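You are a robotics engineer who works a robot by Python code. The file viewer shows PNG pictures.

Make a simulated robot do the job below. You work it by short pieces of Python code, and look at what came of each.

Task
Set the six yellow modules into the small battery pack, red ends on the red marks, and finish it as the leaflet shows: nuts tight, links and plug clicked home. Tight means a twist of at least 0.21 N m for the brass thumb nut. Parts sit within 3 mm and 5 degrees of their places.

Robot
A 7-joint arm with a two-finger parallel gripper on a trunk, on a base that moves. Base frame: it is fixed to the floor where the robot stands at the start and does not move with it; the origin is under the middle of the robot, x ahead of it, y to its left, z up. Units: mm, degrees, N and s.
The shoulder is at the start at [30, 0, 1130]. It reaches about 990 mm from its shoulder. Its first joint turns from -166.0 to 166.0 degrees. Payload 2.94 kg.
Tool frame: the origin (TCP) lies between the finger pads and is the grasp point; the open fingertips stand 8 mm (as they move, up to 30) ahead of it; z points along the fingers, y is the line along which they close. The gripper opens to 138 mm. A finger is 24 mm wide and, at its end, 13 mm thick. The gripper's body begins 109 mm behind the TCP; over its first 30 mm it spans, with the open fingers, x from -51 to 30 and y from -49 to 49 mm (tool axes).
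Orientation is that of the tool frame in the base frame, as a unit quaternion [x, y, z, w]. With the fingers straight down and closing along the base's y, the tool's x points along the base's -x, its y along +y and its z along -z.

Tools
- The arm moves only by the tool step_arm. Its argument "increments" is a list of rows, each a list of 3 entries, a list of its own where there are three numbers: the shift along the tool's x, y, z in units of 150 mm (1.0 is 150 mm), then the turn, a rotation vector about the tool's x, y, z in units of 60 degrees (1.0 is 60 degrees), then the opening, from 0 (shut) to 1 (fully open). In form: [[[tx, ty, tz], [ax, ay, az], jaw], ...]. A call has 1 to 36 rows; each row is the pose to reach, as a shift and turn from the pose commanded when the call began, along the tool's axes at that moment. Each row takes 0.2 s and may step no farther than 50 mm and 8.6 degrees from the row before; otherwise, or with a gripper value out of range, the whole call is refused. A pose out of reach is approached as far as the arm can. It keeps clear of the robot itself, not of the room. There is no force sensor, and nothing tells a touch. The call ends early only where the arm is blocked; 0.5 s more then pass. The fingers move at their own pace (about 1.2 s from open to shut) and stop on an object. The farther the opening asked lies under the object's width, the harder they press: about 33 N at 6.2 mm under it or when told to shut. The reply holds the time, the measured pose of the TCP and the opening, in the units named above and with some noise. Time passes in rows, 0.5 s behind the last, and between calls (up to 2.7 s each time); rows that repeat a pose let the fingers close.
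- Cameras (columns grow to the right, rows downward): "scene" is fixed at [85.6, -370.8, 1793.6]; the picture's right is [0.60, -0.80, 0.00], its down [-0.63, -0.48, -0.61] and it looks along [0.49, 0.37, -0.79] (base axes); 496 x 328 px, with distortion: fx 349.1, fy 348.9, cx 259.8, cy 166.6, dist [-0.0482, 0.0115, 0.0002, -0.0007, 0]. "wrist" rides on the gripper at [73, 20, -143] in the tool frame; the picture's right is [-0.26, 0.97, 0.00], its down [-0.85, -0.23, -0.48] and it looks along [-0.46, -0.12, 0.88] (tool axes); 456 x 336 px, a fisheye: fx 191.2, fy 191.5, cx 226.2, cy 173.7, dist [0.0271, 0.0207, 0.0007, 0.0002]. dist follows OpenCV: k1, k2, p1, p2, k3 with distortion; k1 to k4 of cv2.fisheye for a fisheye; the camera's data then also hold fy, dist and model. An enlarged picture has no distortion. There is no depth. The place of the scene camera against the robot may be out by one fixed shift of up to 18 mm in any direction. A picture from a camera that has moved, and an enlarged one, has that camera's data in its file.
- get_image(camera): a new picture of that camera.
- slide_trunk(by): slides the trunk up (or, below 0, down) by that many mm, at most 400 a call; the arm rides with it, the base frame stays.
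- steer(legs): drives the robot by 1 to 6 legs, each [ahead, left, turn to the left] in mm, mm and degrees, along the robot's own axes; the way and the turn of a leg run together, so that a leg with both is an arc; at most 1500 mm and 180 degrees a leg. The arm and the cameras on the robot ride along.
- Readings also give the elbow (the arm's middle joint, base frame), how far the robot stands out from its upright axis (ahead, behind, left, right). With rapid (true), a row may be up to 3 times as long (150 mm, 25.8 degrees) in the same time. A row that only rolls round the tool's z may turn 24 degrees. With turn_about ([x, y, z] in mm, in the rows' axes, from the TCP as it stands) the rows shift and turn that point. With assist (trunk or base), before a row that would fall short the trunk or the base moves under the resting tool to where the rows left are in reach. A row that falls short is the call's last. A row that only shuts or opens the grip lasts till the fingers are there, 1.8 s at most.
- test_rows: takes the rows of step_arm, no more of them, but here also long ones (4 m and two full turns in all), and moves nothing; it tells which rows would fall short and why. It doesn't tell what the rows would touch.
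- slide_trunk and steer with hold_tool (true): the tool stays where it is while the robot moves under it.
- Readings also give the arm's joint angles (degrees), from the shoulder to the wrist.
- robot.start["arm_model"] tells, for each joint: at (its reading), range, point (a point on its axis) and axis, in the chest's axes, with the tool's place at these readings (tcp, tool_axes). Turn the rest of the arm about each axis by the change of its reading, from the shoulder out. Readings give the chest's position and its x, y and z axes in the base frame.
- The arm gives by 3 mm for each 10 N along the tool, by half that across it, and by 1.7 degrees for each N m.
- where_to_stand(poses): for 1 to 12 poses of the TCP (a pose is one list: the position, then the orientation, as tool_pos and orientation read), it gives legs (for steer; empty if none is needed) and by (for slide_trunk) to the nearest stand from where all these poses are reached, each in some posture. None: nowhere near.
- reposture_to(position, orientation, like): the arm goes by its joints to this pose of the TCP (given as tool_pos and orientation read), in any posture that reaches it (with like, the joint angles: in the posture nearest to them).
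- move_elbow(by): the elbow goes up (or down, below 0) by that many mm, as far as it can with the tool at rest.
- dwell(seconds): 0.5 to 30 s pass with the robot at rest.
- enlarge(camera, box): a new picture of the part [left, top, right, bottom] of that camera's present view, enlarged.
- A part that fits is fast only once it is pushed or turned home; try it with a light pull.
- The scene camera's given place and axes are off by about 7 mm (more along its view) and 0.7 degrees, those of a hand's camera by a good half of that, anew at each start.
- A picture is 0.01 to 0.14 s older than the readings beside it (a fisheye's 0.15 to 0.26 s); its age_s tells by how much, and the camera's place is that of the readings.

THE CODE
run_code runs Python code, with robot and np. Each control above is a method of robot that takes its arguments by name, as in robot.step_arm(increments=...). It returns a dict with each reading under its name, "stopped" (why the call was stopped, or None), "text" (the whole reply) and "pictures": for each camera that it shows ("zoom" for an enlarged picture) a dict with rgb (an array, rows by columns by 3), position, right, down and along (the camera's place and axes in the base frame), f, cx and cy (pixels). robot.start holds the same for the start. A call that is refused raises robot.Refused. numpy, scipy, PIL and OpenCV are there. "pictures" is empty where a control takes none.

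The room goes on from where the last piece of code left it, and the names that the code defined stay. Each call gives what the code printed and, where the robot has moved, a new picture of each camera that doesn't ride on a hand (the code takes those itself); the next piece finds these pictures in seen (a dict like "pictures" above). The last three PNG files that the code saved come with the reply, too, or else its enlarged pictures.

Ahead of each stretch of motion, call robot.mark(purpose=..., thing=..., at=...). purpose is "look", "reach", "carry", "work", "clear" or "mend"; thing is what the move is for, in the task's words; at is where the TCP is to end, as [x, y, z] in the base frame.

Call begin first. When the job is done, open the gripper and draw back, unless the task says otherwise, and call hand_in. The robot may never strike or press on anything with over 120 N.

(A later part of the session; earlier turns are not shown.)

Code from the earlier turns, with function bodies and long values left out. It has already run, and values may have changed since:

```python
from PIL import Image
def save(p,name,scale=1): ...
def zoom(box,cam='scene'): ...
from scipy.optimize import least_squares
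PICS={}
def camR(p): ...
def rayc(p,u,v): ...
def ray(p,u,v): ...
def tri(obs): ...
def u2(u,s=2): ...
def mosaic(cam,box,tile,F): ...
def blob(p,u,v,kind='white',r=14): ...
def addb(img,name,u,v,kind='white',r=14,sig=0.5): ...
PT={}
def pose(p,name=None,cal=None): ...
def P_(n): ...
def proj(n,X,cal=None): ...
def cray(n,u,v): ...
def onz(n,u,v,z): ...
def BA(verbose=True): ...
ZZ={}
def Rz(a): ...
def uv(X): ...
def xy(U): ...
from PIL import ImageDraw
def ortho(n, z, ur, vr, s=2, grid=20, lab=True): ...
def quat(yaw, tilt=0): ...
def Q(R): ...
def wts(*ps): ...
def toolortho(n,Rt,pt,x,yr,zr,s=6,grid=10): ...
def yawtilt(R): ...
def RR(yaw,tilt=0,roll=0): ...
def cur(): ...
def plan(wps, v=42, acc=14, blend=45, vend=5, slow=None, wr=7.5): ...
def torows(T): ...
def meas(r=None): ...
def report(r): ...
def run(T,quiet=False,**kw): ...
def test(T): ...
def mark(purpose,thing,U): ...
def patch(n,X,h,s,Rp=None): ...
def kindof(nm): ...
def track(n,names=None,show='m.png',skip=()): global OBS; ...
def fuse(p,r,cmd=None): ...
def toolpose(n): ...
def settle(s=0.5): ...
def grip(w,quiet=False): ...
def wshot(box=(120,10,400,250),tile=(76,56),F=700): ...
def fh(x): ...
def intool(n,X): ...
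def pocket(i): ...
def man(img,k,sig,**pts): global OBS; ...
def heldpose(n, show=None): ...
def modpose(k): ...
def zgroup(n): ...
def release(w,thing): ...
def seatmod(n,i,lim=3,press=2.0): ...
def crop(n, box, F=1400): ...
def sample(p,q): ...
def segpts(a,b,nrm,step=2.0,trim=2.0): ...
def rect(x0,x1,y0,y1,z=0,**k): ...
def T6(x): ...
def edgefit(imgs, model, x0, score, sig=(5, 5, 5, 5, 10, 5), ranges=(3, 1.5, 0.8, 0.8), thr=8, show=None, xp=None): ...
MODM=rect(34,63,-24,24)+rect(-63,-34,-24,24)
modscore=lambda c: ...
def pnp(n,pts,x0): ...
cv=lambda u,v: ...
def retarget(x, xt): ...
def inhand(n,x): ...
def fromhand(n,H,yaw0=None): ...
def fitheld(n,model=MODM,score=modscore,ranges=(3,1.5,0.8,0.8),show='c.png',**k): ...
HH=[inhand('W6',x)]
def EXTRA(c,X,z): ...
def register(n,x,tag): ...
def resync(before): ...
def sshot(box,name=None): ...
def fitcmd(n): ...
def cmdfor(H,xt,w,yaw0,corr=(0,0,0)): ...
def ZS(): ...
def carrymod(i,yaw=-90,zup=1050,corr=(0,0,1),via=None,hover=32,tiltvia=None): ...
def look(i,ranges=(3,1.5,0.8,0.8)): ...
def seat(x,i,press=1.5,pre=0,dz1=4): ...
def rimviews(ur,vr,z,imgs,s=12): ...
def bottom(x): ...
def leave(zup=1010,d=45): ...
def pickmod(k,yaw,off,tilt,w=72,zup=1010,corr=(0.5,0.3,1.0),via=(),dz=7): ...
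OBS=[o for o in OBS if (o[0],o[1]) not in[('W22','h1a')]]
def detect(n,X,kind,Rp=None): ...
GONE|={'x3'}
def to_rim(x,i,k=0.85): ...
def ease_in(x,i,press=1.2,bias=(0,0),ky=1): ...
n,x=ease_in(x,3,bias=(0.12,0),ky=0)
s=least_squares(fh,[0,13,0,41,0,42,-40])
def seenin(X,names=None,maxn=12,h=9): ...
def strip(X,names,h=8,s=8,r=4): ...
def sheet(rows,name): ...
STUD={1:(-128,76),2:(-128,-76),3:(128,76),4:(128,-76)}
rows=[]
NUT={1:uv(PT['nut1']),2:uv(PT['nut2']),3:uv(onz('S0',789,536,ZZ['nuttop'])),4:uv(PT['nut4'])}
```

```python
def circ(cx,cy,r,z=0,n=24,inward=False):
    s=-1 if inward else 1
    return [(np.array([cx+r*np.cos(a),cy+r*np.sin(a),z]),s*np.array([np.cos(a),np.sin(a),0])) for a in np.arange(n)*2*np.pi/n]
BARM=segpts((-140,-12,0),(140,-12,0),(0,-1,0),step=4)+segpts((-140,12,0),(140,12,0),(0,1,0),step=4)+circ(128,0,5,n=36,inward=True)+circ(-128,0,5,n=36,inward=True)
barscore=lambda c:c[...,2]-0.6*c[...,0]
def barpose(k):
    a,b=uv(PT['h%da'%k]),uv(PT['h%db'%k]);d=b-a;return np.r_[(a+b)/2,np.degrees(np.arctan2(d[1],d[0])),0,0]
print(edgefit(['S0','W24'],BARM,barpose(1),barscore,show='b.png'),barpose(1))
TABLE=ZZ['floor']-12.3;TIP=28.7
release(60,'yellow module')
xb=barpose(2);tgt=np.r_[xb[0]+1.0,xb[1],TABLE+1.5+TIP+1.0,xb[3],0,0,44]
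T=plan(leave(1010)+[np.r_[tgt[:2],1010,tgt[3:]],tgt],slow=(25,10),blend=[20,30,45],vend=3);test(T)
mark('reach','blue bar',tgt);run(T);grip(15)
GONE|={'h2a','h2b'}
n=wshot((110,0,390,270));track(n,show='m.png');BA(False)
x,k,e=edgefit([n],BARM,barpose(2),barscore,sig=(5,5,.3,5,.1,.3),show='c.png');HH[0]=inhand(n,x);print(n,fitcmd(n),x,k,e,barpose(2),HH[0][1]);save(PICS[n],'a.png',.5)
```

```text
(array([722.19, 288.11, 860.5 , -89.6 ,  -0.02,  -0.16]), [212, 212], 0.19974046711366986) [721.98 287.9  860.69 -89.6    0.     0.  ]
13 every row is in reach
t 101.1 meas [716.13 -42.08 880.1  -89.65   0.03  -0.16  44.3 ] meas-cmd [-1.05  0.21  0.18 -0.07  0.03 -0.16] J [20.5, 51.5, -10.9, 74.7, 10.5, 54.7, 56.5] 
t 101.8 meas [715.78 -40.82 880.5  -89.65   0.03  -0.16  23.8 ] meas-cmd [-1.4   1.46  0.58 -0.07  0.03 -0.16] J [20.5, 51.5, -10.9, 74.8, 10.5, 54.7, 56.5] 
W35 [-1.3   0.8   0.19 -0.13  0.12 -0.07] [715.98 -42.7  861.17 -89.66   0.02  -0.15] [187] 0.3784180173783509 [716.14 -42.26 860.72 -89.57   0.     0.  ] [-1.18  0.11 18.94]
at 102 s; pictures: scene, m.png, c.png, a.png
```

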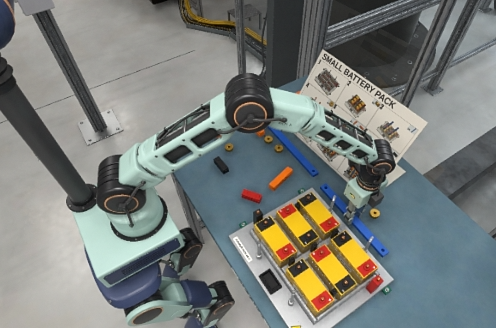

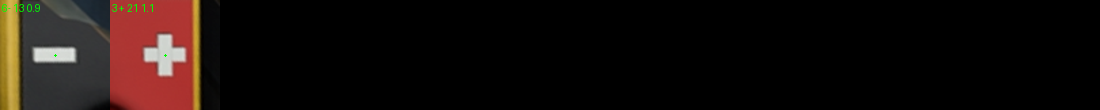

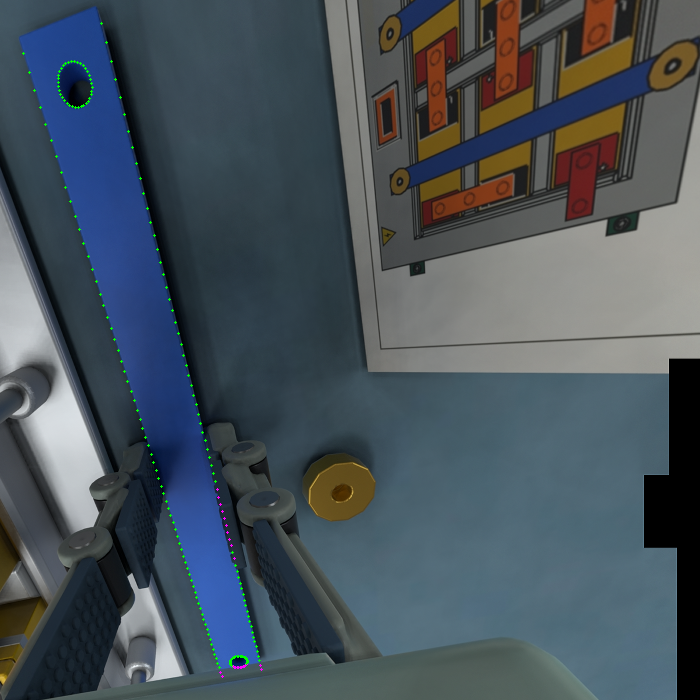

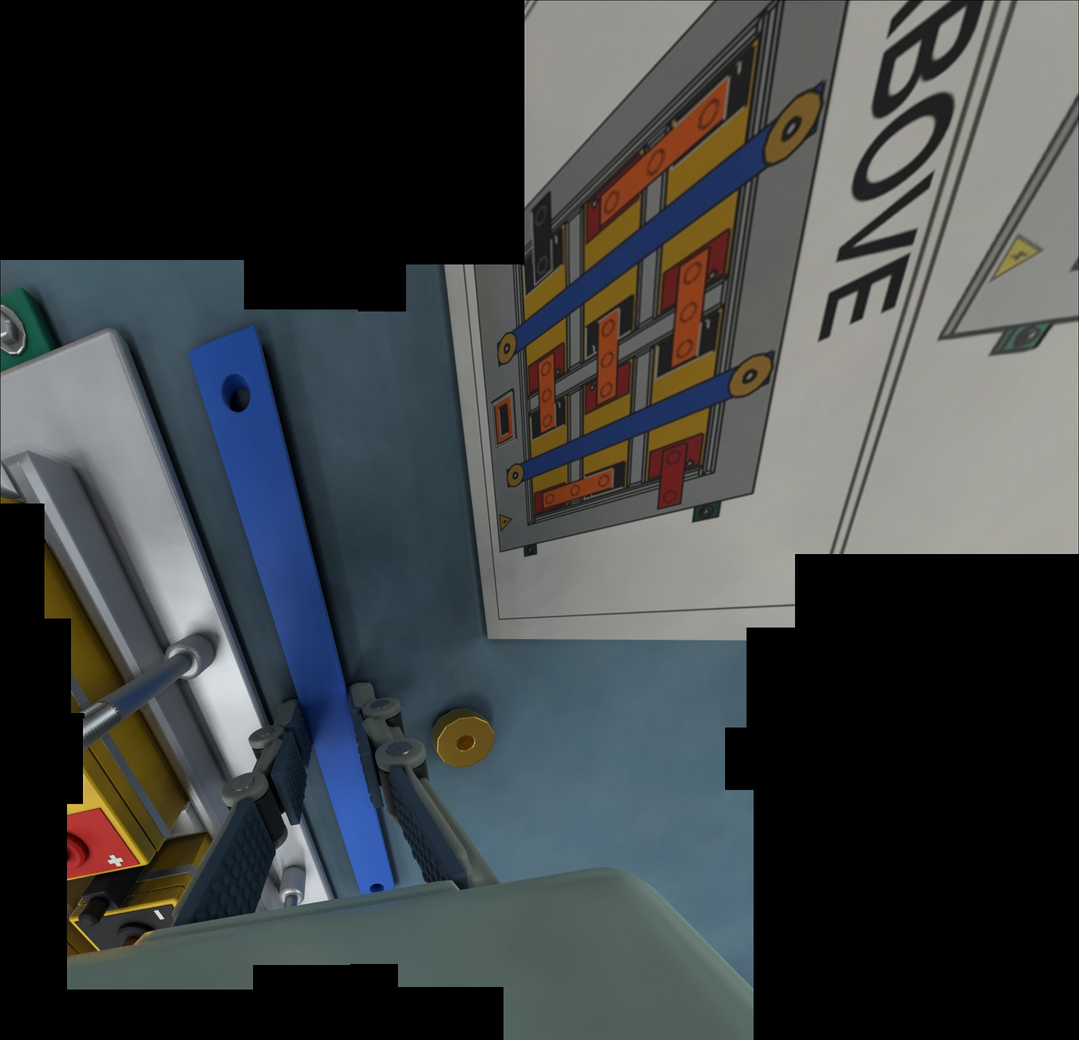

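```python
ZSTUD=ZZ['studtop']+0.5
def barlook(vrow):
    n=wshot((110,0,390,270));track(n,show='b.png');BA(False);save(PICS[n],'a.png',0.5);print(n,'fit-cmd',fitcmd(n))
    s=sshot((262,205,378,305));x0=fromhand(n,HH[0])
    xw=edgefit([n],BARM,x0,barscore,sig=(5,5,1,5,1,.3));print('wrist',xw)
    x,k,e=edgefit([n,s],BARM,xw[0],barscore,sig=(5,5,1,5,1,.3),show='c.png');print('both',x,k,e,'predicted',x0);HH[0]=inhand(n,x)
    R,t=T6(x)
    for sg in(-1,1): print('hole bottom - stud',uv(R@np.array([128*sg,0,-12])+t)-np.r_[pocket((128*sg,vrow))[:2],ZZ['studtop']+.5])
    return n,x
def carrybar(vrow,corr=(0.5,0,0.8)):
    p=pocket((0,vrow));tgt=cmdfor(HH[0],[p[0],p[1],ZSTUD+4+12,p[2],0,0],15,0,corr);c=cur();print(tgt);zup=1030
    T=plan([np.r_[c[:2],zup,c[3:]],np.r_[tgt[:2],zup,tgt[3:]],tgt],slow=(15,8),blend=[35,25],vend=3);test(T)
    mark('carry','blue bar',tgt[:3]-[0,0,37]);run(T,quiet=True);report(settle());return barlook(vrow)
n,x=carrybar(-76)
```

```text
[ 536.66 -146.03  994.19    0.36    0.13    0.08   15.  ]
20 every row is in reach
t 106.6 meas [ 534.87 -145.41  992.9     0.55    0.21    0.15   23.8 ] meas-cmd [-1.79  0.62 -1.29  0.19  0.07  0.07] J [48.4, 29.7, 2.2, 93.1, -1.0, 57.3, -46.1] 
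W36 fit-cmd [-1.73 -0.57 -0.97  0.04 -0.01  0.05]
wrist (array([ 535.33, -146.74,  973.16,    0.53,   -0.77,    0.47]), [183], 0.3380231023560313)
both [ 535.91 -146.69  973.62    0.49   -0.31    0.52] [183, 136] 0.3600617335460894 predicted [ 536.15 -146.43  974.28    0.44    0.01    0.05]
hole bottom - stud [-1.41 -0.99  2.45]
hole bottom - stud [-1.24 -0.6   3.84]
at 107 s; pictures: scene, b.png, a.png, c.png
```

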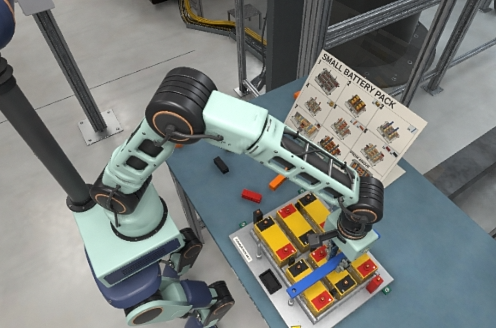

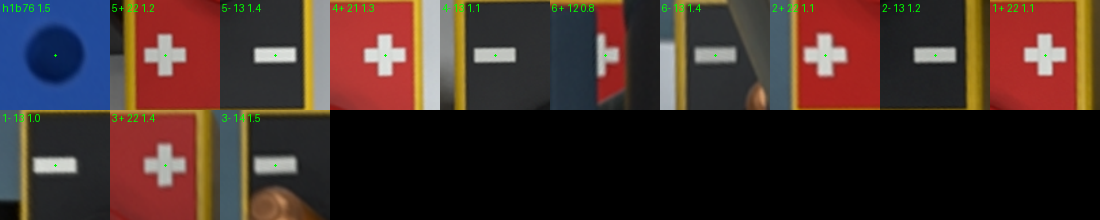

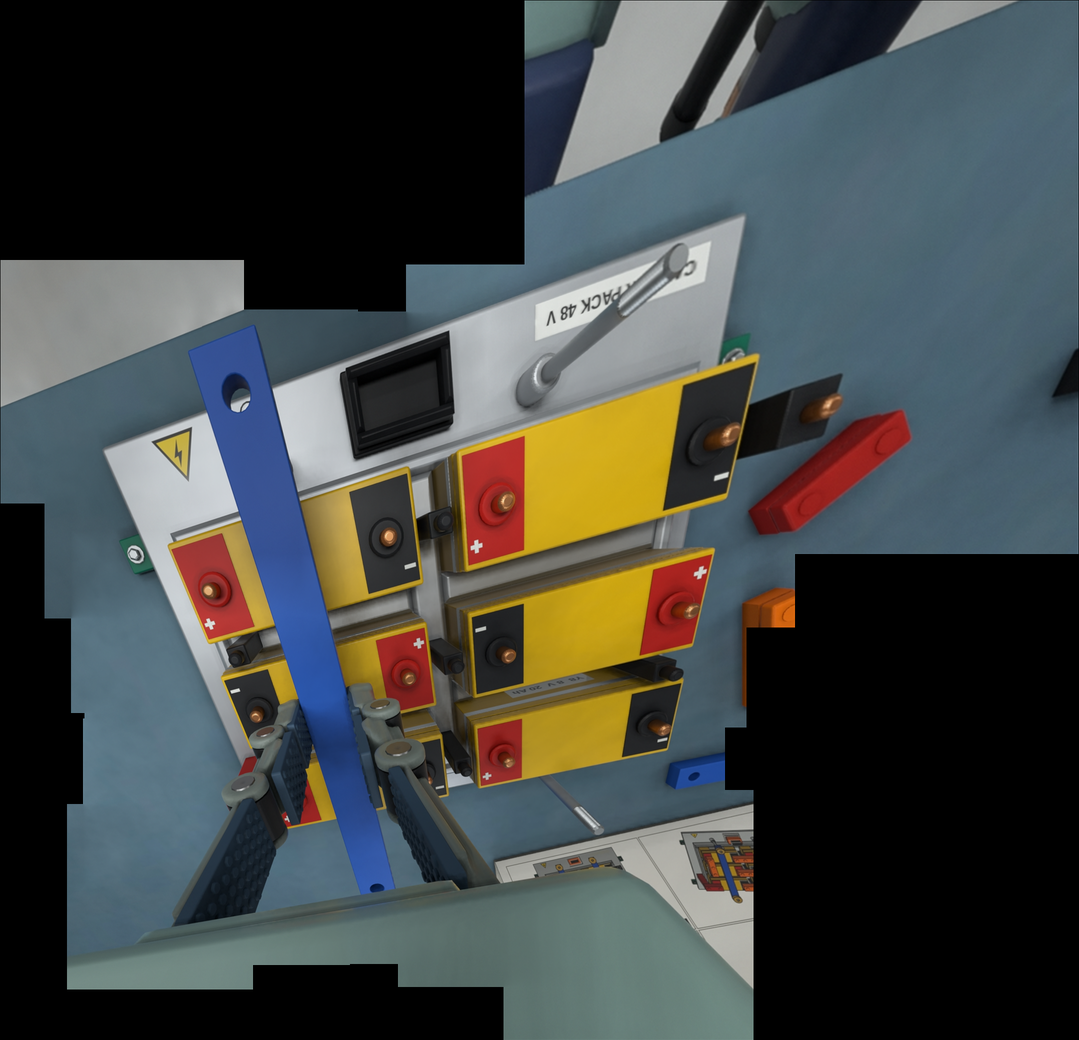

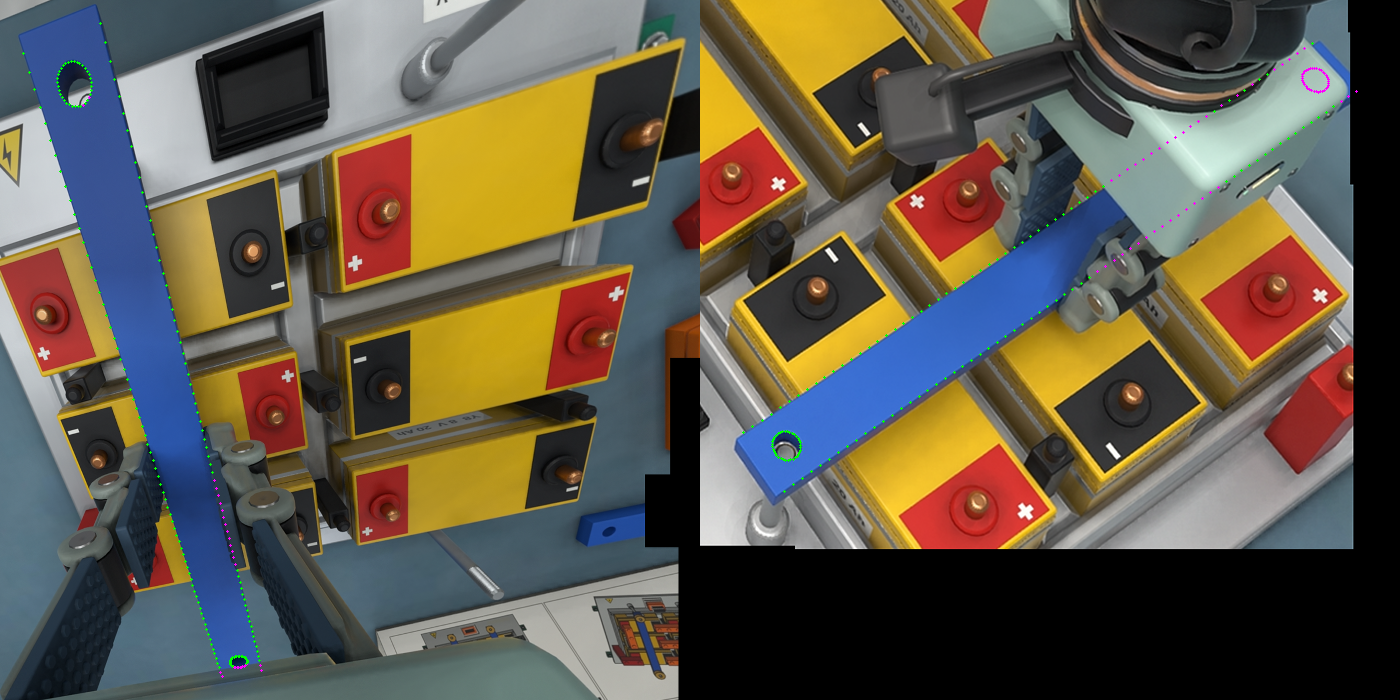

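```python
OBS=[o for o in OBS if (o[0],o[1]) not in[('W36','6+'),('W36','6-'),('W36','3-')]]
def track(n,names=None,show='m.png',skip=()):
    global OBS
    p=PICS[n];ims=[];H,W=p['rgb'].shape[:2]
    for nm in names or [k for k in PT if kindof(k) and k not in GONE]:
        R,t=pose(p,n);Y=(PT[nm]-t)@R
        if Y[2]<20 or nm in skip: continue
        q=proj(n,PT[nm])
        if not(0<q[0]<W and 0<q[1]<H): continue
        d=detect(n,PT[nm],kindof(nm))
        OBS=[o for o in OBS if (o[0],o[1])!=(n,nm)]
        if d is None or not d[2] or np.linalg.norm(d[0]-PT[nm])>5: continue
        if nm[1]=='+' and not 19.5<d[1]<26: continue
        if nm[1]=='-' and not 11.5<d[1]<15.5: continue
        q=proj(n,d[0]);pxmm=p['f']/Y[2]
        OBS.append((n,nm,q[0],q[1],max(0.4,pxmm*(0.25 if kindof(nm)=='hole' else 0.12))))
        im=Image.fromarray(d[3]).resize((110,110));ImageDraw.Draw(im).text((2,2),'%s %.0f %.1f'%(nm,d[1],np.linalg.norm(d[0]-PT[nm])),fill=(0,255,0));ImageDraw.Draw(im).ellipse([54,54,56,56],fill=(0,255,0));ims.append(np.array(im))
    if show and ims:
        ims+=[ims[0]*0]*(-len(ims)%10);save(np.vstack([np.hstack(ims[i:i+10]) for i in range(0,len(ims),10)]),show)
def barseat(n,x,vrow,shift,dyaw=0):
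    q=cur();d0=fitcmd(n)[2];q1=q.copy();q1[:2]+=shift;q1[3]+=dyaw;q1[2]-=1.5
    q2=q1.copy();q2[2]=q[2]-(x[2]-12-ZSTUD)-6
    run(np.vstack([plan([q1],v=3,acc=3,vend=2),np.linspace(q1,q2,5)[1:]]))
    if meas()[2]-cur()[2]-d0>2.0: print('CAUGHT');settle();return barlook(vrow)
    q3=q2.copy();q3[2]=q[2]-(x[2]-12-(ZZ['packtop']-.2))-0.8
    run(plan([q3],v=9,acc=5,vend=3),quiet=True);report(settle());return barlook(vrow)
x[2]=974.0
n,x=barseat(n,x,-76,(0.9,0.5))
```

```text
t 108.0 meas [ 537.62 -145.37  983.9     0.55    0.09    0.13   23.8 ] meas-cmd [ 0.06  0.16 -0.75  0.19 -0.04  0.05] J [48.2, 30.5, 2.2, 93.5, -1.1, 56.1, -45.9] 
t 109.8 meas [ 536.32 -144.99  958.8     0.3    -0.58    0.02   23.8 ] meas-cmd [-1.25  0.53  1.87 -0.05 -0.72 -0.07] J [47.6, 32.8, 1.8, 94.3, -1.6, 53.4, -45.1] 
W38 fit-cmd [-1.14  0.47  1.1  -0.09 -0.65  0.03]
wrist (array([ 536.13, -145.28,  937.85,    0.36,   -1.79,    0.51]), [149], 0.2599191018024157)
both [ 536.84 -145.16  939.12    0.32   -1.46    0.73] [161, 128] 0.3584080387670458 predicted [ 537.19 -145.16  938.41    0.36    0.33    0.5 ]
hole bottom - stud [ -0.25   0.9  -34.64]
hole bottom - stud [ -0.12   0.51 -28.13]
at 110 s; pictures: scene, b.png, a.png, c.png
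```

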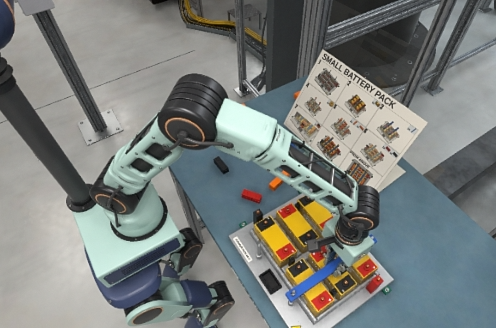

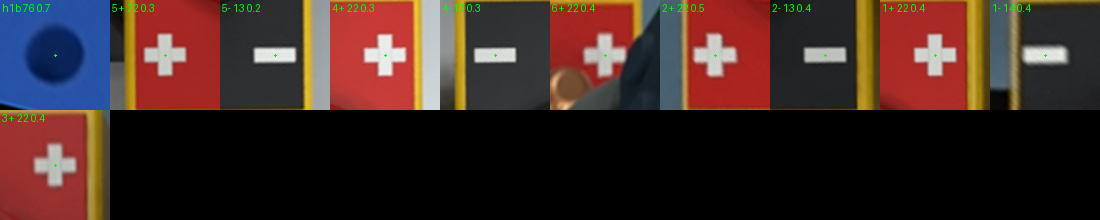

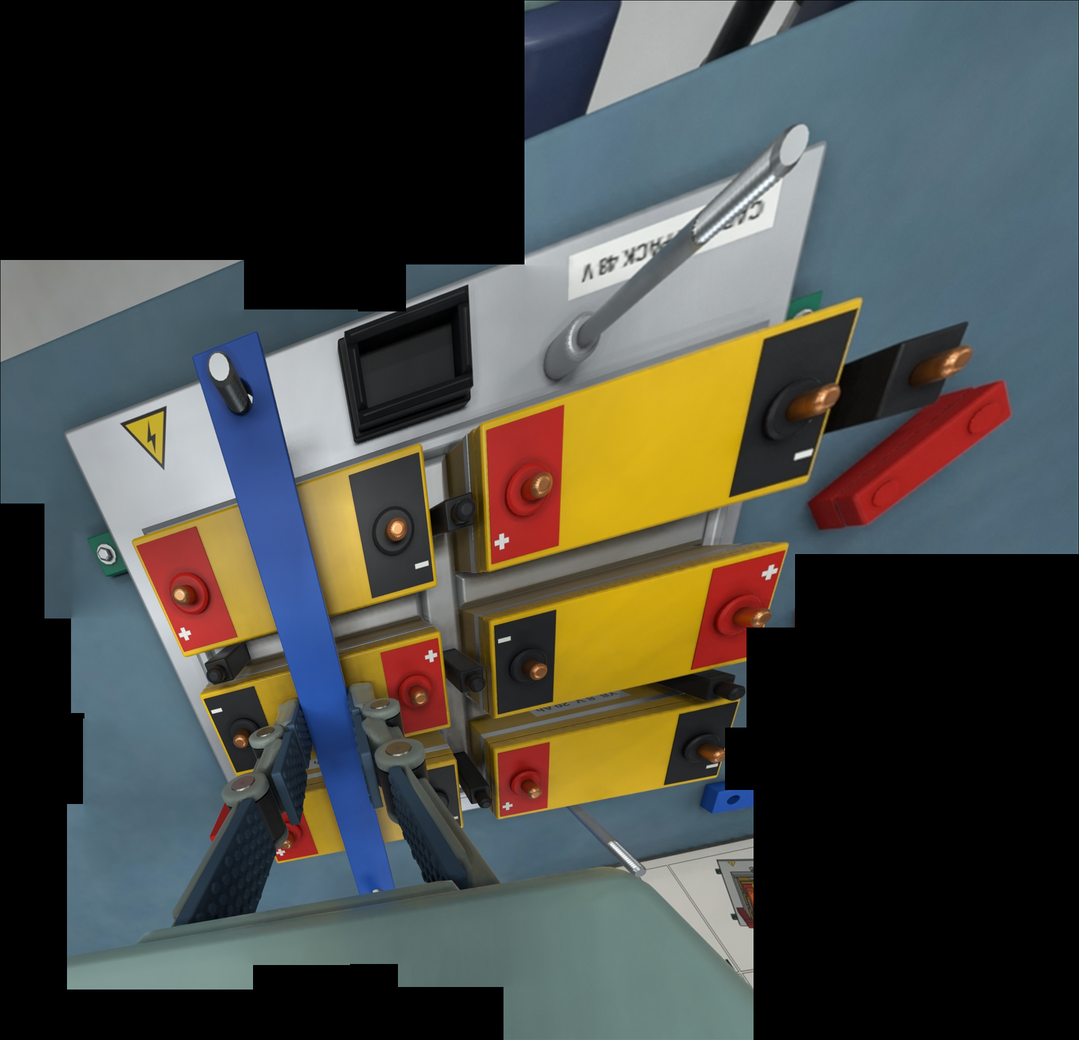

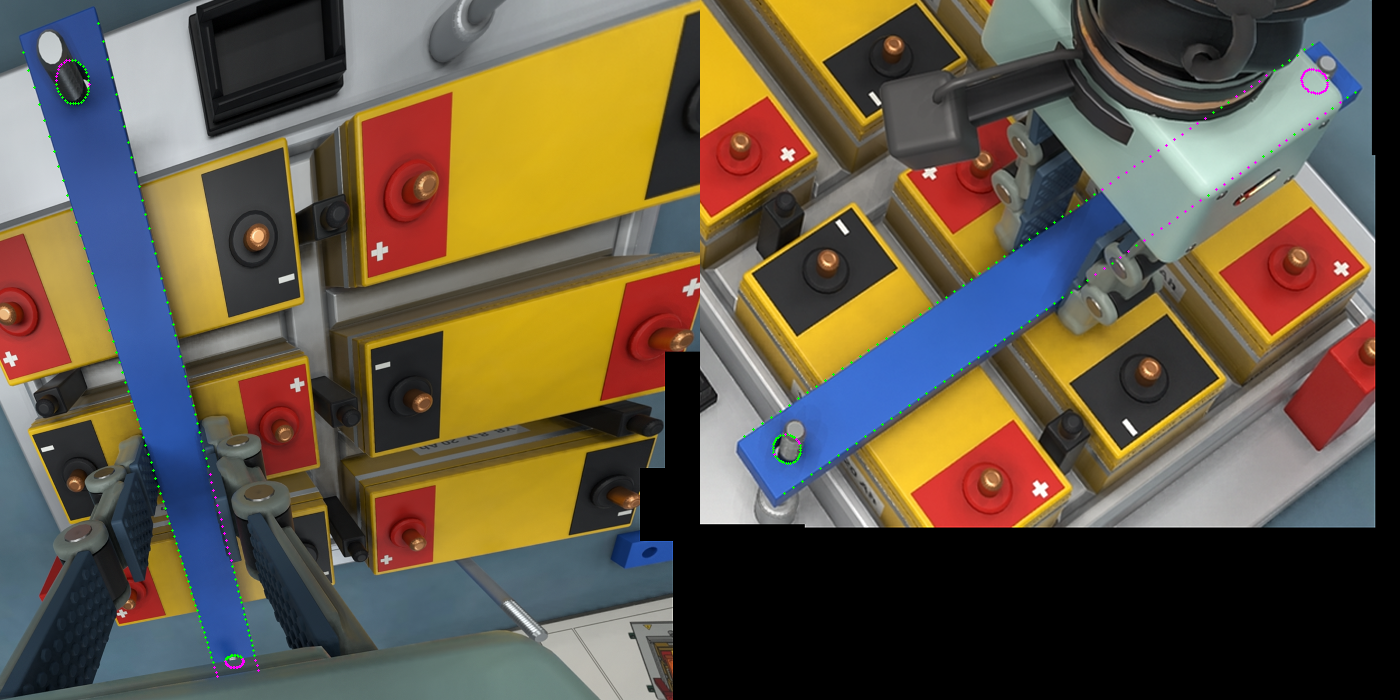

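```python
release(40,'blue bar')
xb=barpose(1);tgt=np.r_[xb[0]+1.3,xb[1]-14.5,TABLE+1.5+TIP+0.7,xb[3],0,0,40]
T=plan(leave(1010)+[np.r_[tgt[:2],1010,tgt[3:]],tgt],slow=(25,10),blend=[20,30,45],vend=3);test(T)
mark('reach','blue bar',tgt);run(T);grip(15)
GONE|={'h1a','h1b'}
n=wshot((110,0,390,270));track(n,show=None);BA(False)
x,k,e=edgefit([n],BARM,barpose(1),barscore,sig=(5,5,.3,5,.1,.3),show='c.png');HH[0]=inhand(n,x);print(n,fitcmd(n),x,k,e,barpose(1),HH[0][1]);save(PICS[n],'a.png',.5)
s=sshot((250,190,385,315));track(s,['3+','3-'],show=None)
print('first bar',edgefit([s],BARM,[537.4,-146,937.3,0.4,0,0],barscore,sig=(5,5,.01,5,.01,.01)));save(PICS[s],'b.png')
```

```text
21 every row is in reach
t 115.0 meas [723.08 274.68 880.3  -89.33  -0.09   0.07  40.3 ] meas-cmd [-0.05  1.21  0.68  0.26 -0.09  0.07] J [-7.6, 43.3, -4.9, 90.4, 4.8, 46.5, 90.4] 
t 115.8 meas [722.96 274.74 880.1  -89.33  -0.12   0.23  23.9 ] meas-cmd [-0.17  1.27  0.48  0.26 -0.12  0.23] J [-7.6, 43.3, -4.9, 90.5, 4.8, 46.4, 90.4] 
W40 [-0.35  0.87 -0.07  0.18 -0.03  0.14] [722.72 287.89 860.88 -89.46   0.13  -0.28] [197] 0.22388244192459772 [721.83 287.97 860.79 -89.59   0.     0.  ] [13.54  0.05 18.68]
first bar (array([ 537.42, -145.51,  937.3 ,    0.22,    0.  ,   -0.  ]), [197], 0.31125279514000254)
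at 116 s; pictures: scene, c.png, a.png, b.png
```

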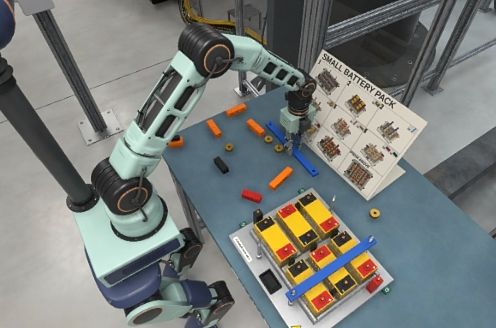

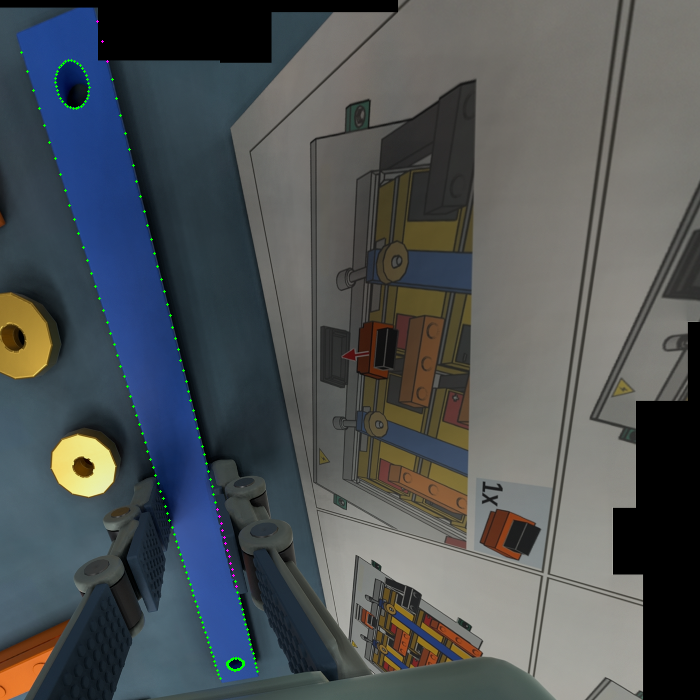

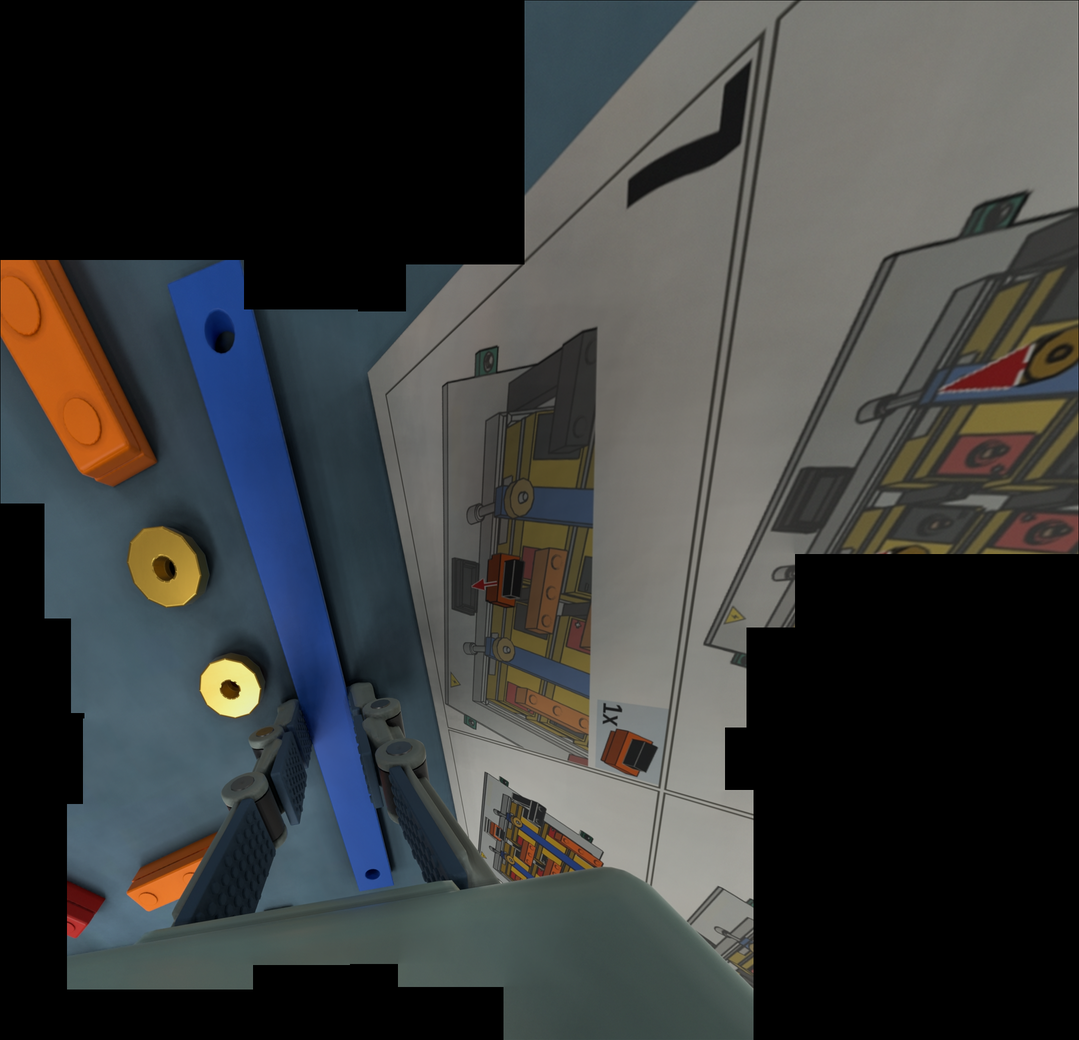

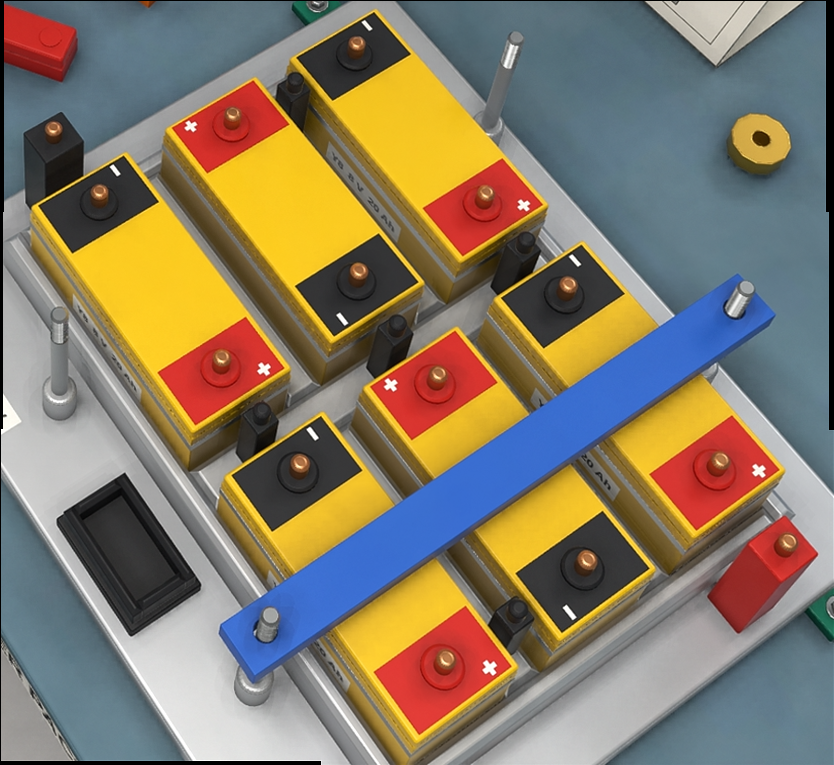

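```python
def barlook(vrow):
    n=wshot((110,0,390,270));track(n,show='b.png');BA(False);save(PICS[n],'a.png',0.5);print(n,'fit-cmd',fitcmd(n))
    s=sshot((245,180,362,280) if vrow>0 else (262,205,378,305));x0=fromhand(n,HH[0])
    xw=edgefit([n],BARM,x0,barscore,sig=(5,5,1,5,1,.3));print('wrist',xw)
    x,k,e=edgefit([n,s],BARM,xw[0],barscore,sig=(5,5,1,5,1,.3),show='c.png');print('both',x,k,e,'predicted',x0)
    for xx in(x,x0):
        R,t=T6(xx)
        for sg in(-1,1): print('hole bottom - stud',uv(R@np.array([128*sg,0,-12])+t)-np.r_[pocket((128*sg,vrow))[:2],ZZ['studtop']+.5])
    return n,x
n,x=carrybar(76,corr=(1.5,0.3,1.5))
```

```text
[551.26   6.39 994.65   0.46   0.09   0.42  15.  ]
20 every row is in reach
t 120.7 meas [553.24   5.76 994.5    0.55   0.04   0.47  23.9 ] meas-cmd [ 1.98 -0.63 -0.15  0.09 -0.06  0.06] J [30.8, 18.2, -0.5, 110.8, 0.5, 51.2, -31.8] 
W42 fit-cmd [ 0.22 -0.33  0.34  0.01 -0.12 -0.18]
wrist (array([536.23,   5.94, 975.29,   0.57,  -0.88,   0.04]), [196], 0.4185083957340456)
both [537.34   6.05 975.92   0.47  -0.16  -0.29] [196, 185] 0.22840699608670736 predicted [537.94   6.07 976.32   0.41   0.12  -0.18]
hole bottom - stud [ 0.9  -0.37  5.07]
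hole bottom - stud [ 1.11 -0.07  5.8 ]
hole bottom - stud [ 1.43 -0.19  6.11]
hole bottom - stud [ 1.64 -0.16  5.57]
at 121 s; pictures: scene, b.png, a.png, c.png
```

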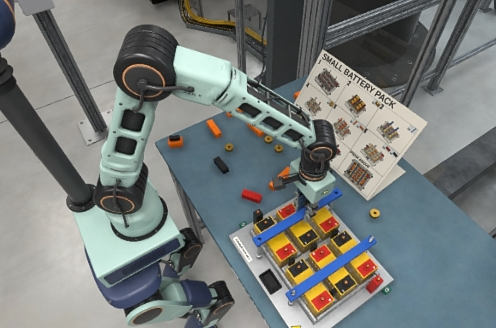

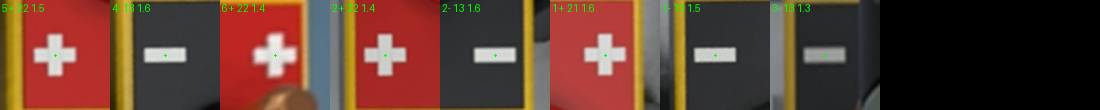

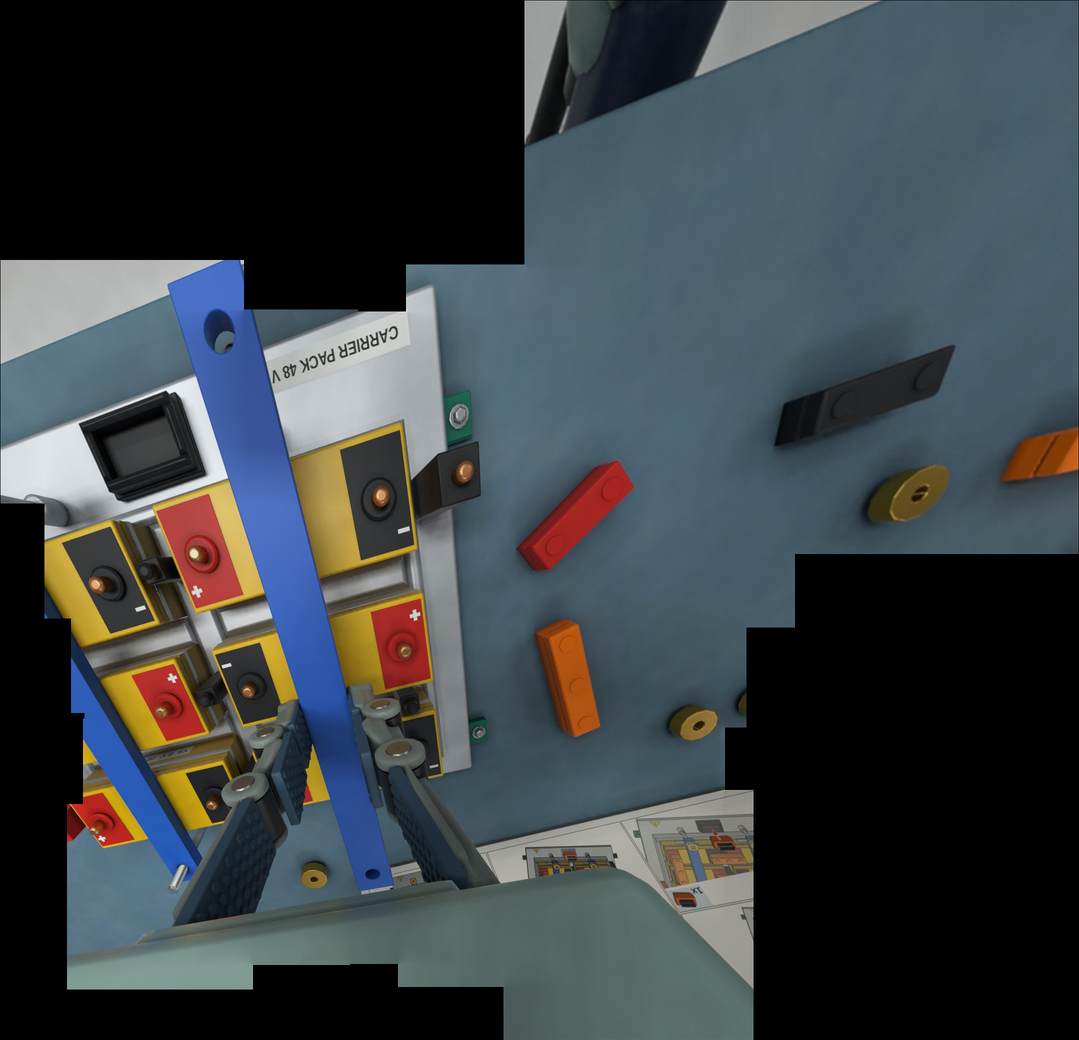

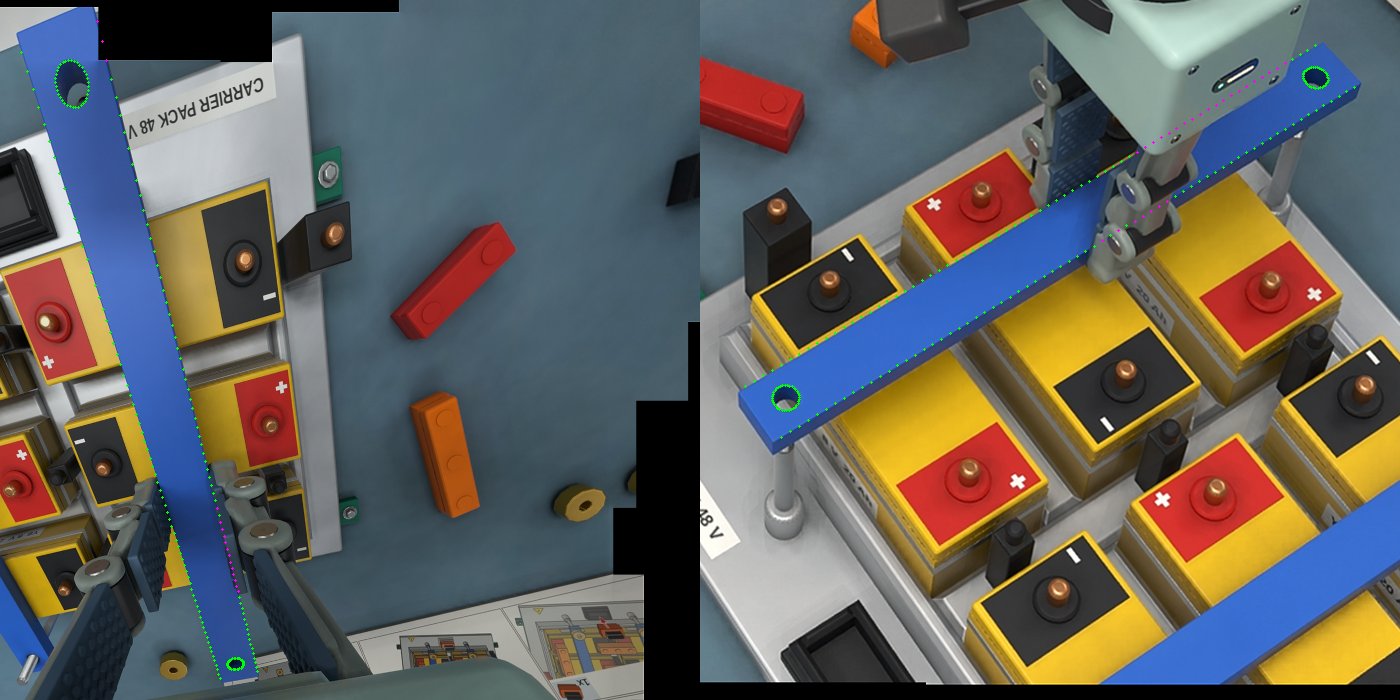

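```python
n,x=barseat(n,x,76,(-0.6,0.0))
```

```text
t 122.0 meas [551.18   7.35 984.2    0.55   0.04   0.47  23.9 ] meas-cmd [ 0.51  0.96  1.01  0.09 -0.06  0.06] J [33.0, 19.3, 2.0, 111.7, -0.6, 49.2, -30.9] 
t 123.8 meas [549.04   5.62 955.6    0.44   0.21   0.15  23.9 ] meas-cmd [-1.63 -0.77  0.14 -0.02  0.11 -0.26] J [33.0, 21.7, 1.9, 113.4, -0.6, 44.9, -31.1] 
W44 fit-cmd [-0.84 -0.32  0.36  0.02  0.17 -0.23]
wrist (array([535.06,   5.92, 936.54,   0.57,  -0.52,   0.14]), [182], 0.22644315529928616)
both [535.92   5.99 937.09   0.49   0.11   0.22] [180, 168] 0.27937844754932084 predicted [536.36   6.06 937.07   0.42  -0.17  -0.23]
hole bottom - stud [ -0.55  -0.34 -33.16]
hole bottom - stud [ -0.34   0.05 -33.64]
hole bottom - stud [ -0.05  -0.21 -33.8 ]
hole bottom - stud [  0.17  -0.14 -33.04]
at 124 s; pictures: scene, b.png, a.png, c.png
```

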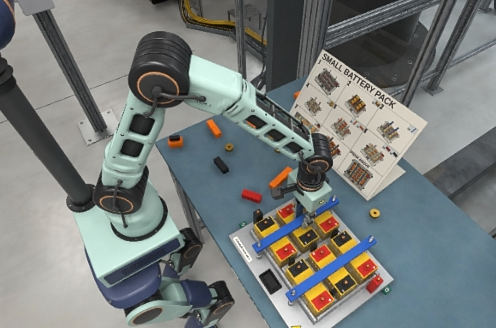

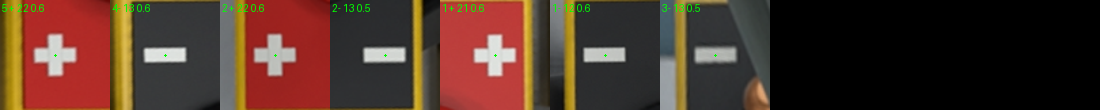

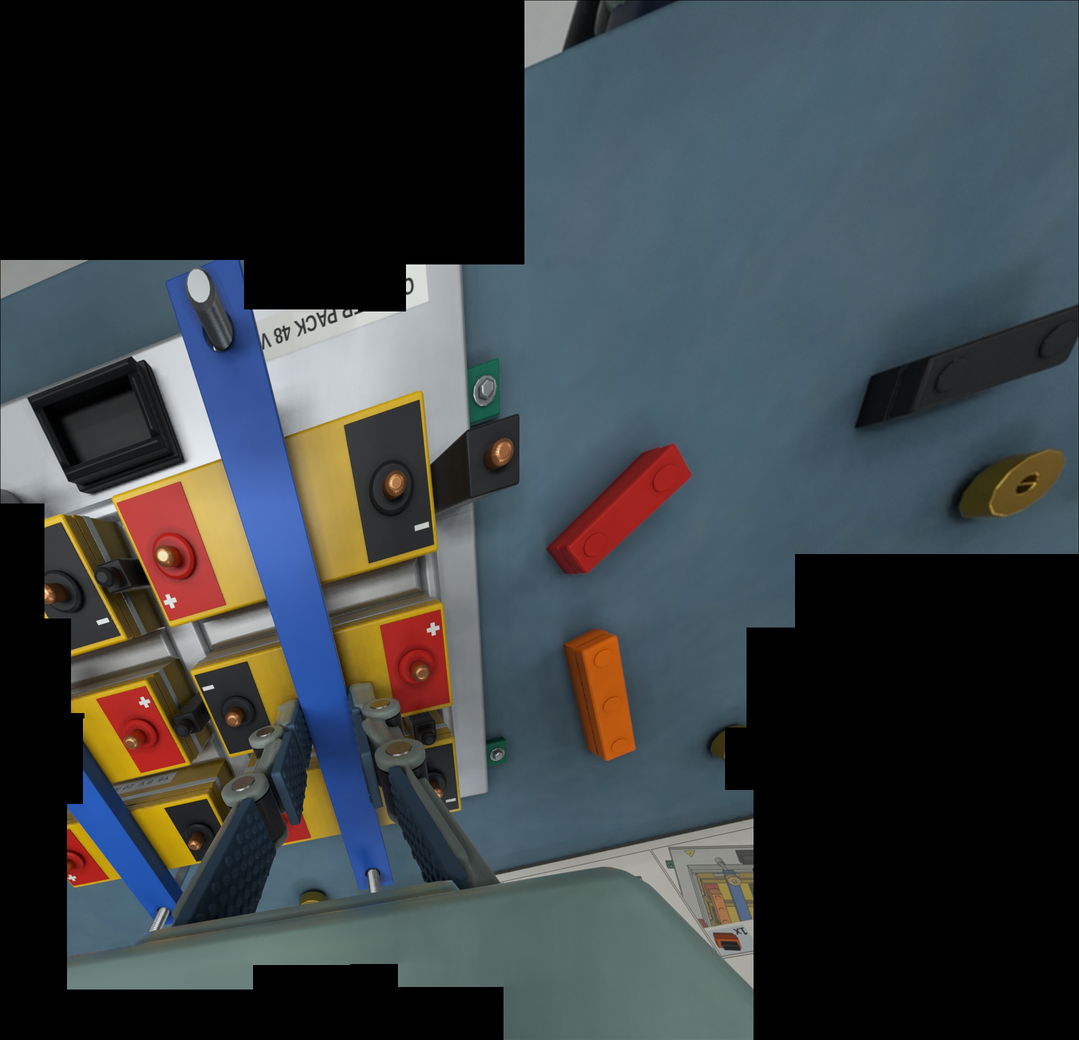

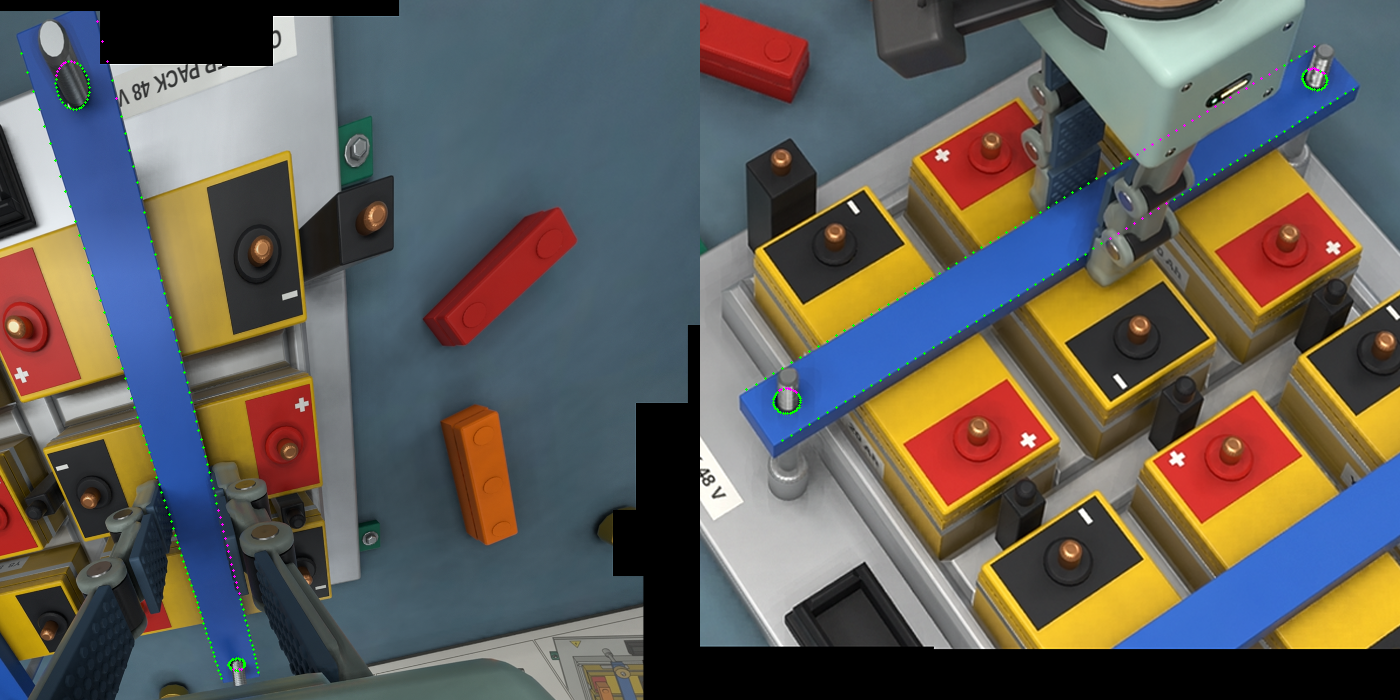

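```python
def poly12(ap):
    out=[];h=ap*np.tan(np.pi/12)
    for k in range(12):
        a=k*np.pi/6;nn=np.array([np.cos(a),np.sin(a),0]);tt=np.array([-np.sin(a),np.cos(a),0])
        out+=[(nn*ap+tt*h*s,nn) for s in(-.7,-.35,0,.35,.7)]
    return out
NUTM=poly12(14.3)+circ(0,0,4.45,n=24,inward=True)
nutscore=lambda c:c[...,0]-0.5*c[...,2]
def nutfit(imgs,c,yaws=(0,7.5,15,22.5),show=None,sz=.02):
    best=None
    for a in yaws:
        x,k,e=edgefit(imgs,NUTM,np.r_[c[:3],a,0,0],nutscore,sig=(5,5,sz,30,.01,.01),ranges=(2,1.2,.8,.8),thr=5)
        if best is None or e<best[2]: best=(x,k,e)
    if show: edgefit(imgs,NUTM,best[0],nutscore,sig=(5,5,sz,30,.01,.01),ranges=(.8,),thr=5,show=show)
    return best
for i,im in{1:['W18','W5'],2:['W40','W2'],3:['W40','W24'],4:['W35','W3','W12']}.items():
    x_,k,e=nutfit(im,NUT[i],show={1:'a.png',3:'b.png',4:'c.png'}.get(i),sz=1);print(i,x_,k,e);NUT[i]=x_
```

```text
1 [537.52 400.91 865.04   9.    -0.     0.  ] [84, 78] 0.502331502954481
2 [674.07 357.6  864.47  21.64  -0.    -0.  ] [78, 84] 0.7847988871646542
3 [681.11 303.02 864.55   3.59  -0.     0.  ] [84, 83] 0.5704797824870623
4 [781.11 -69.18 864.72  -7.34  -0.    -0.  ] [84, 84, 84] 0.5909552855058037
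at 124 s; pictures: a.png, b.png
```

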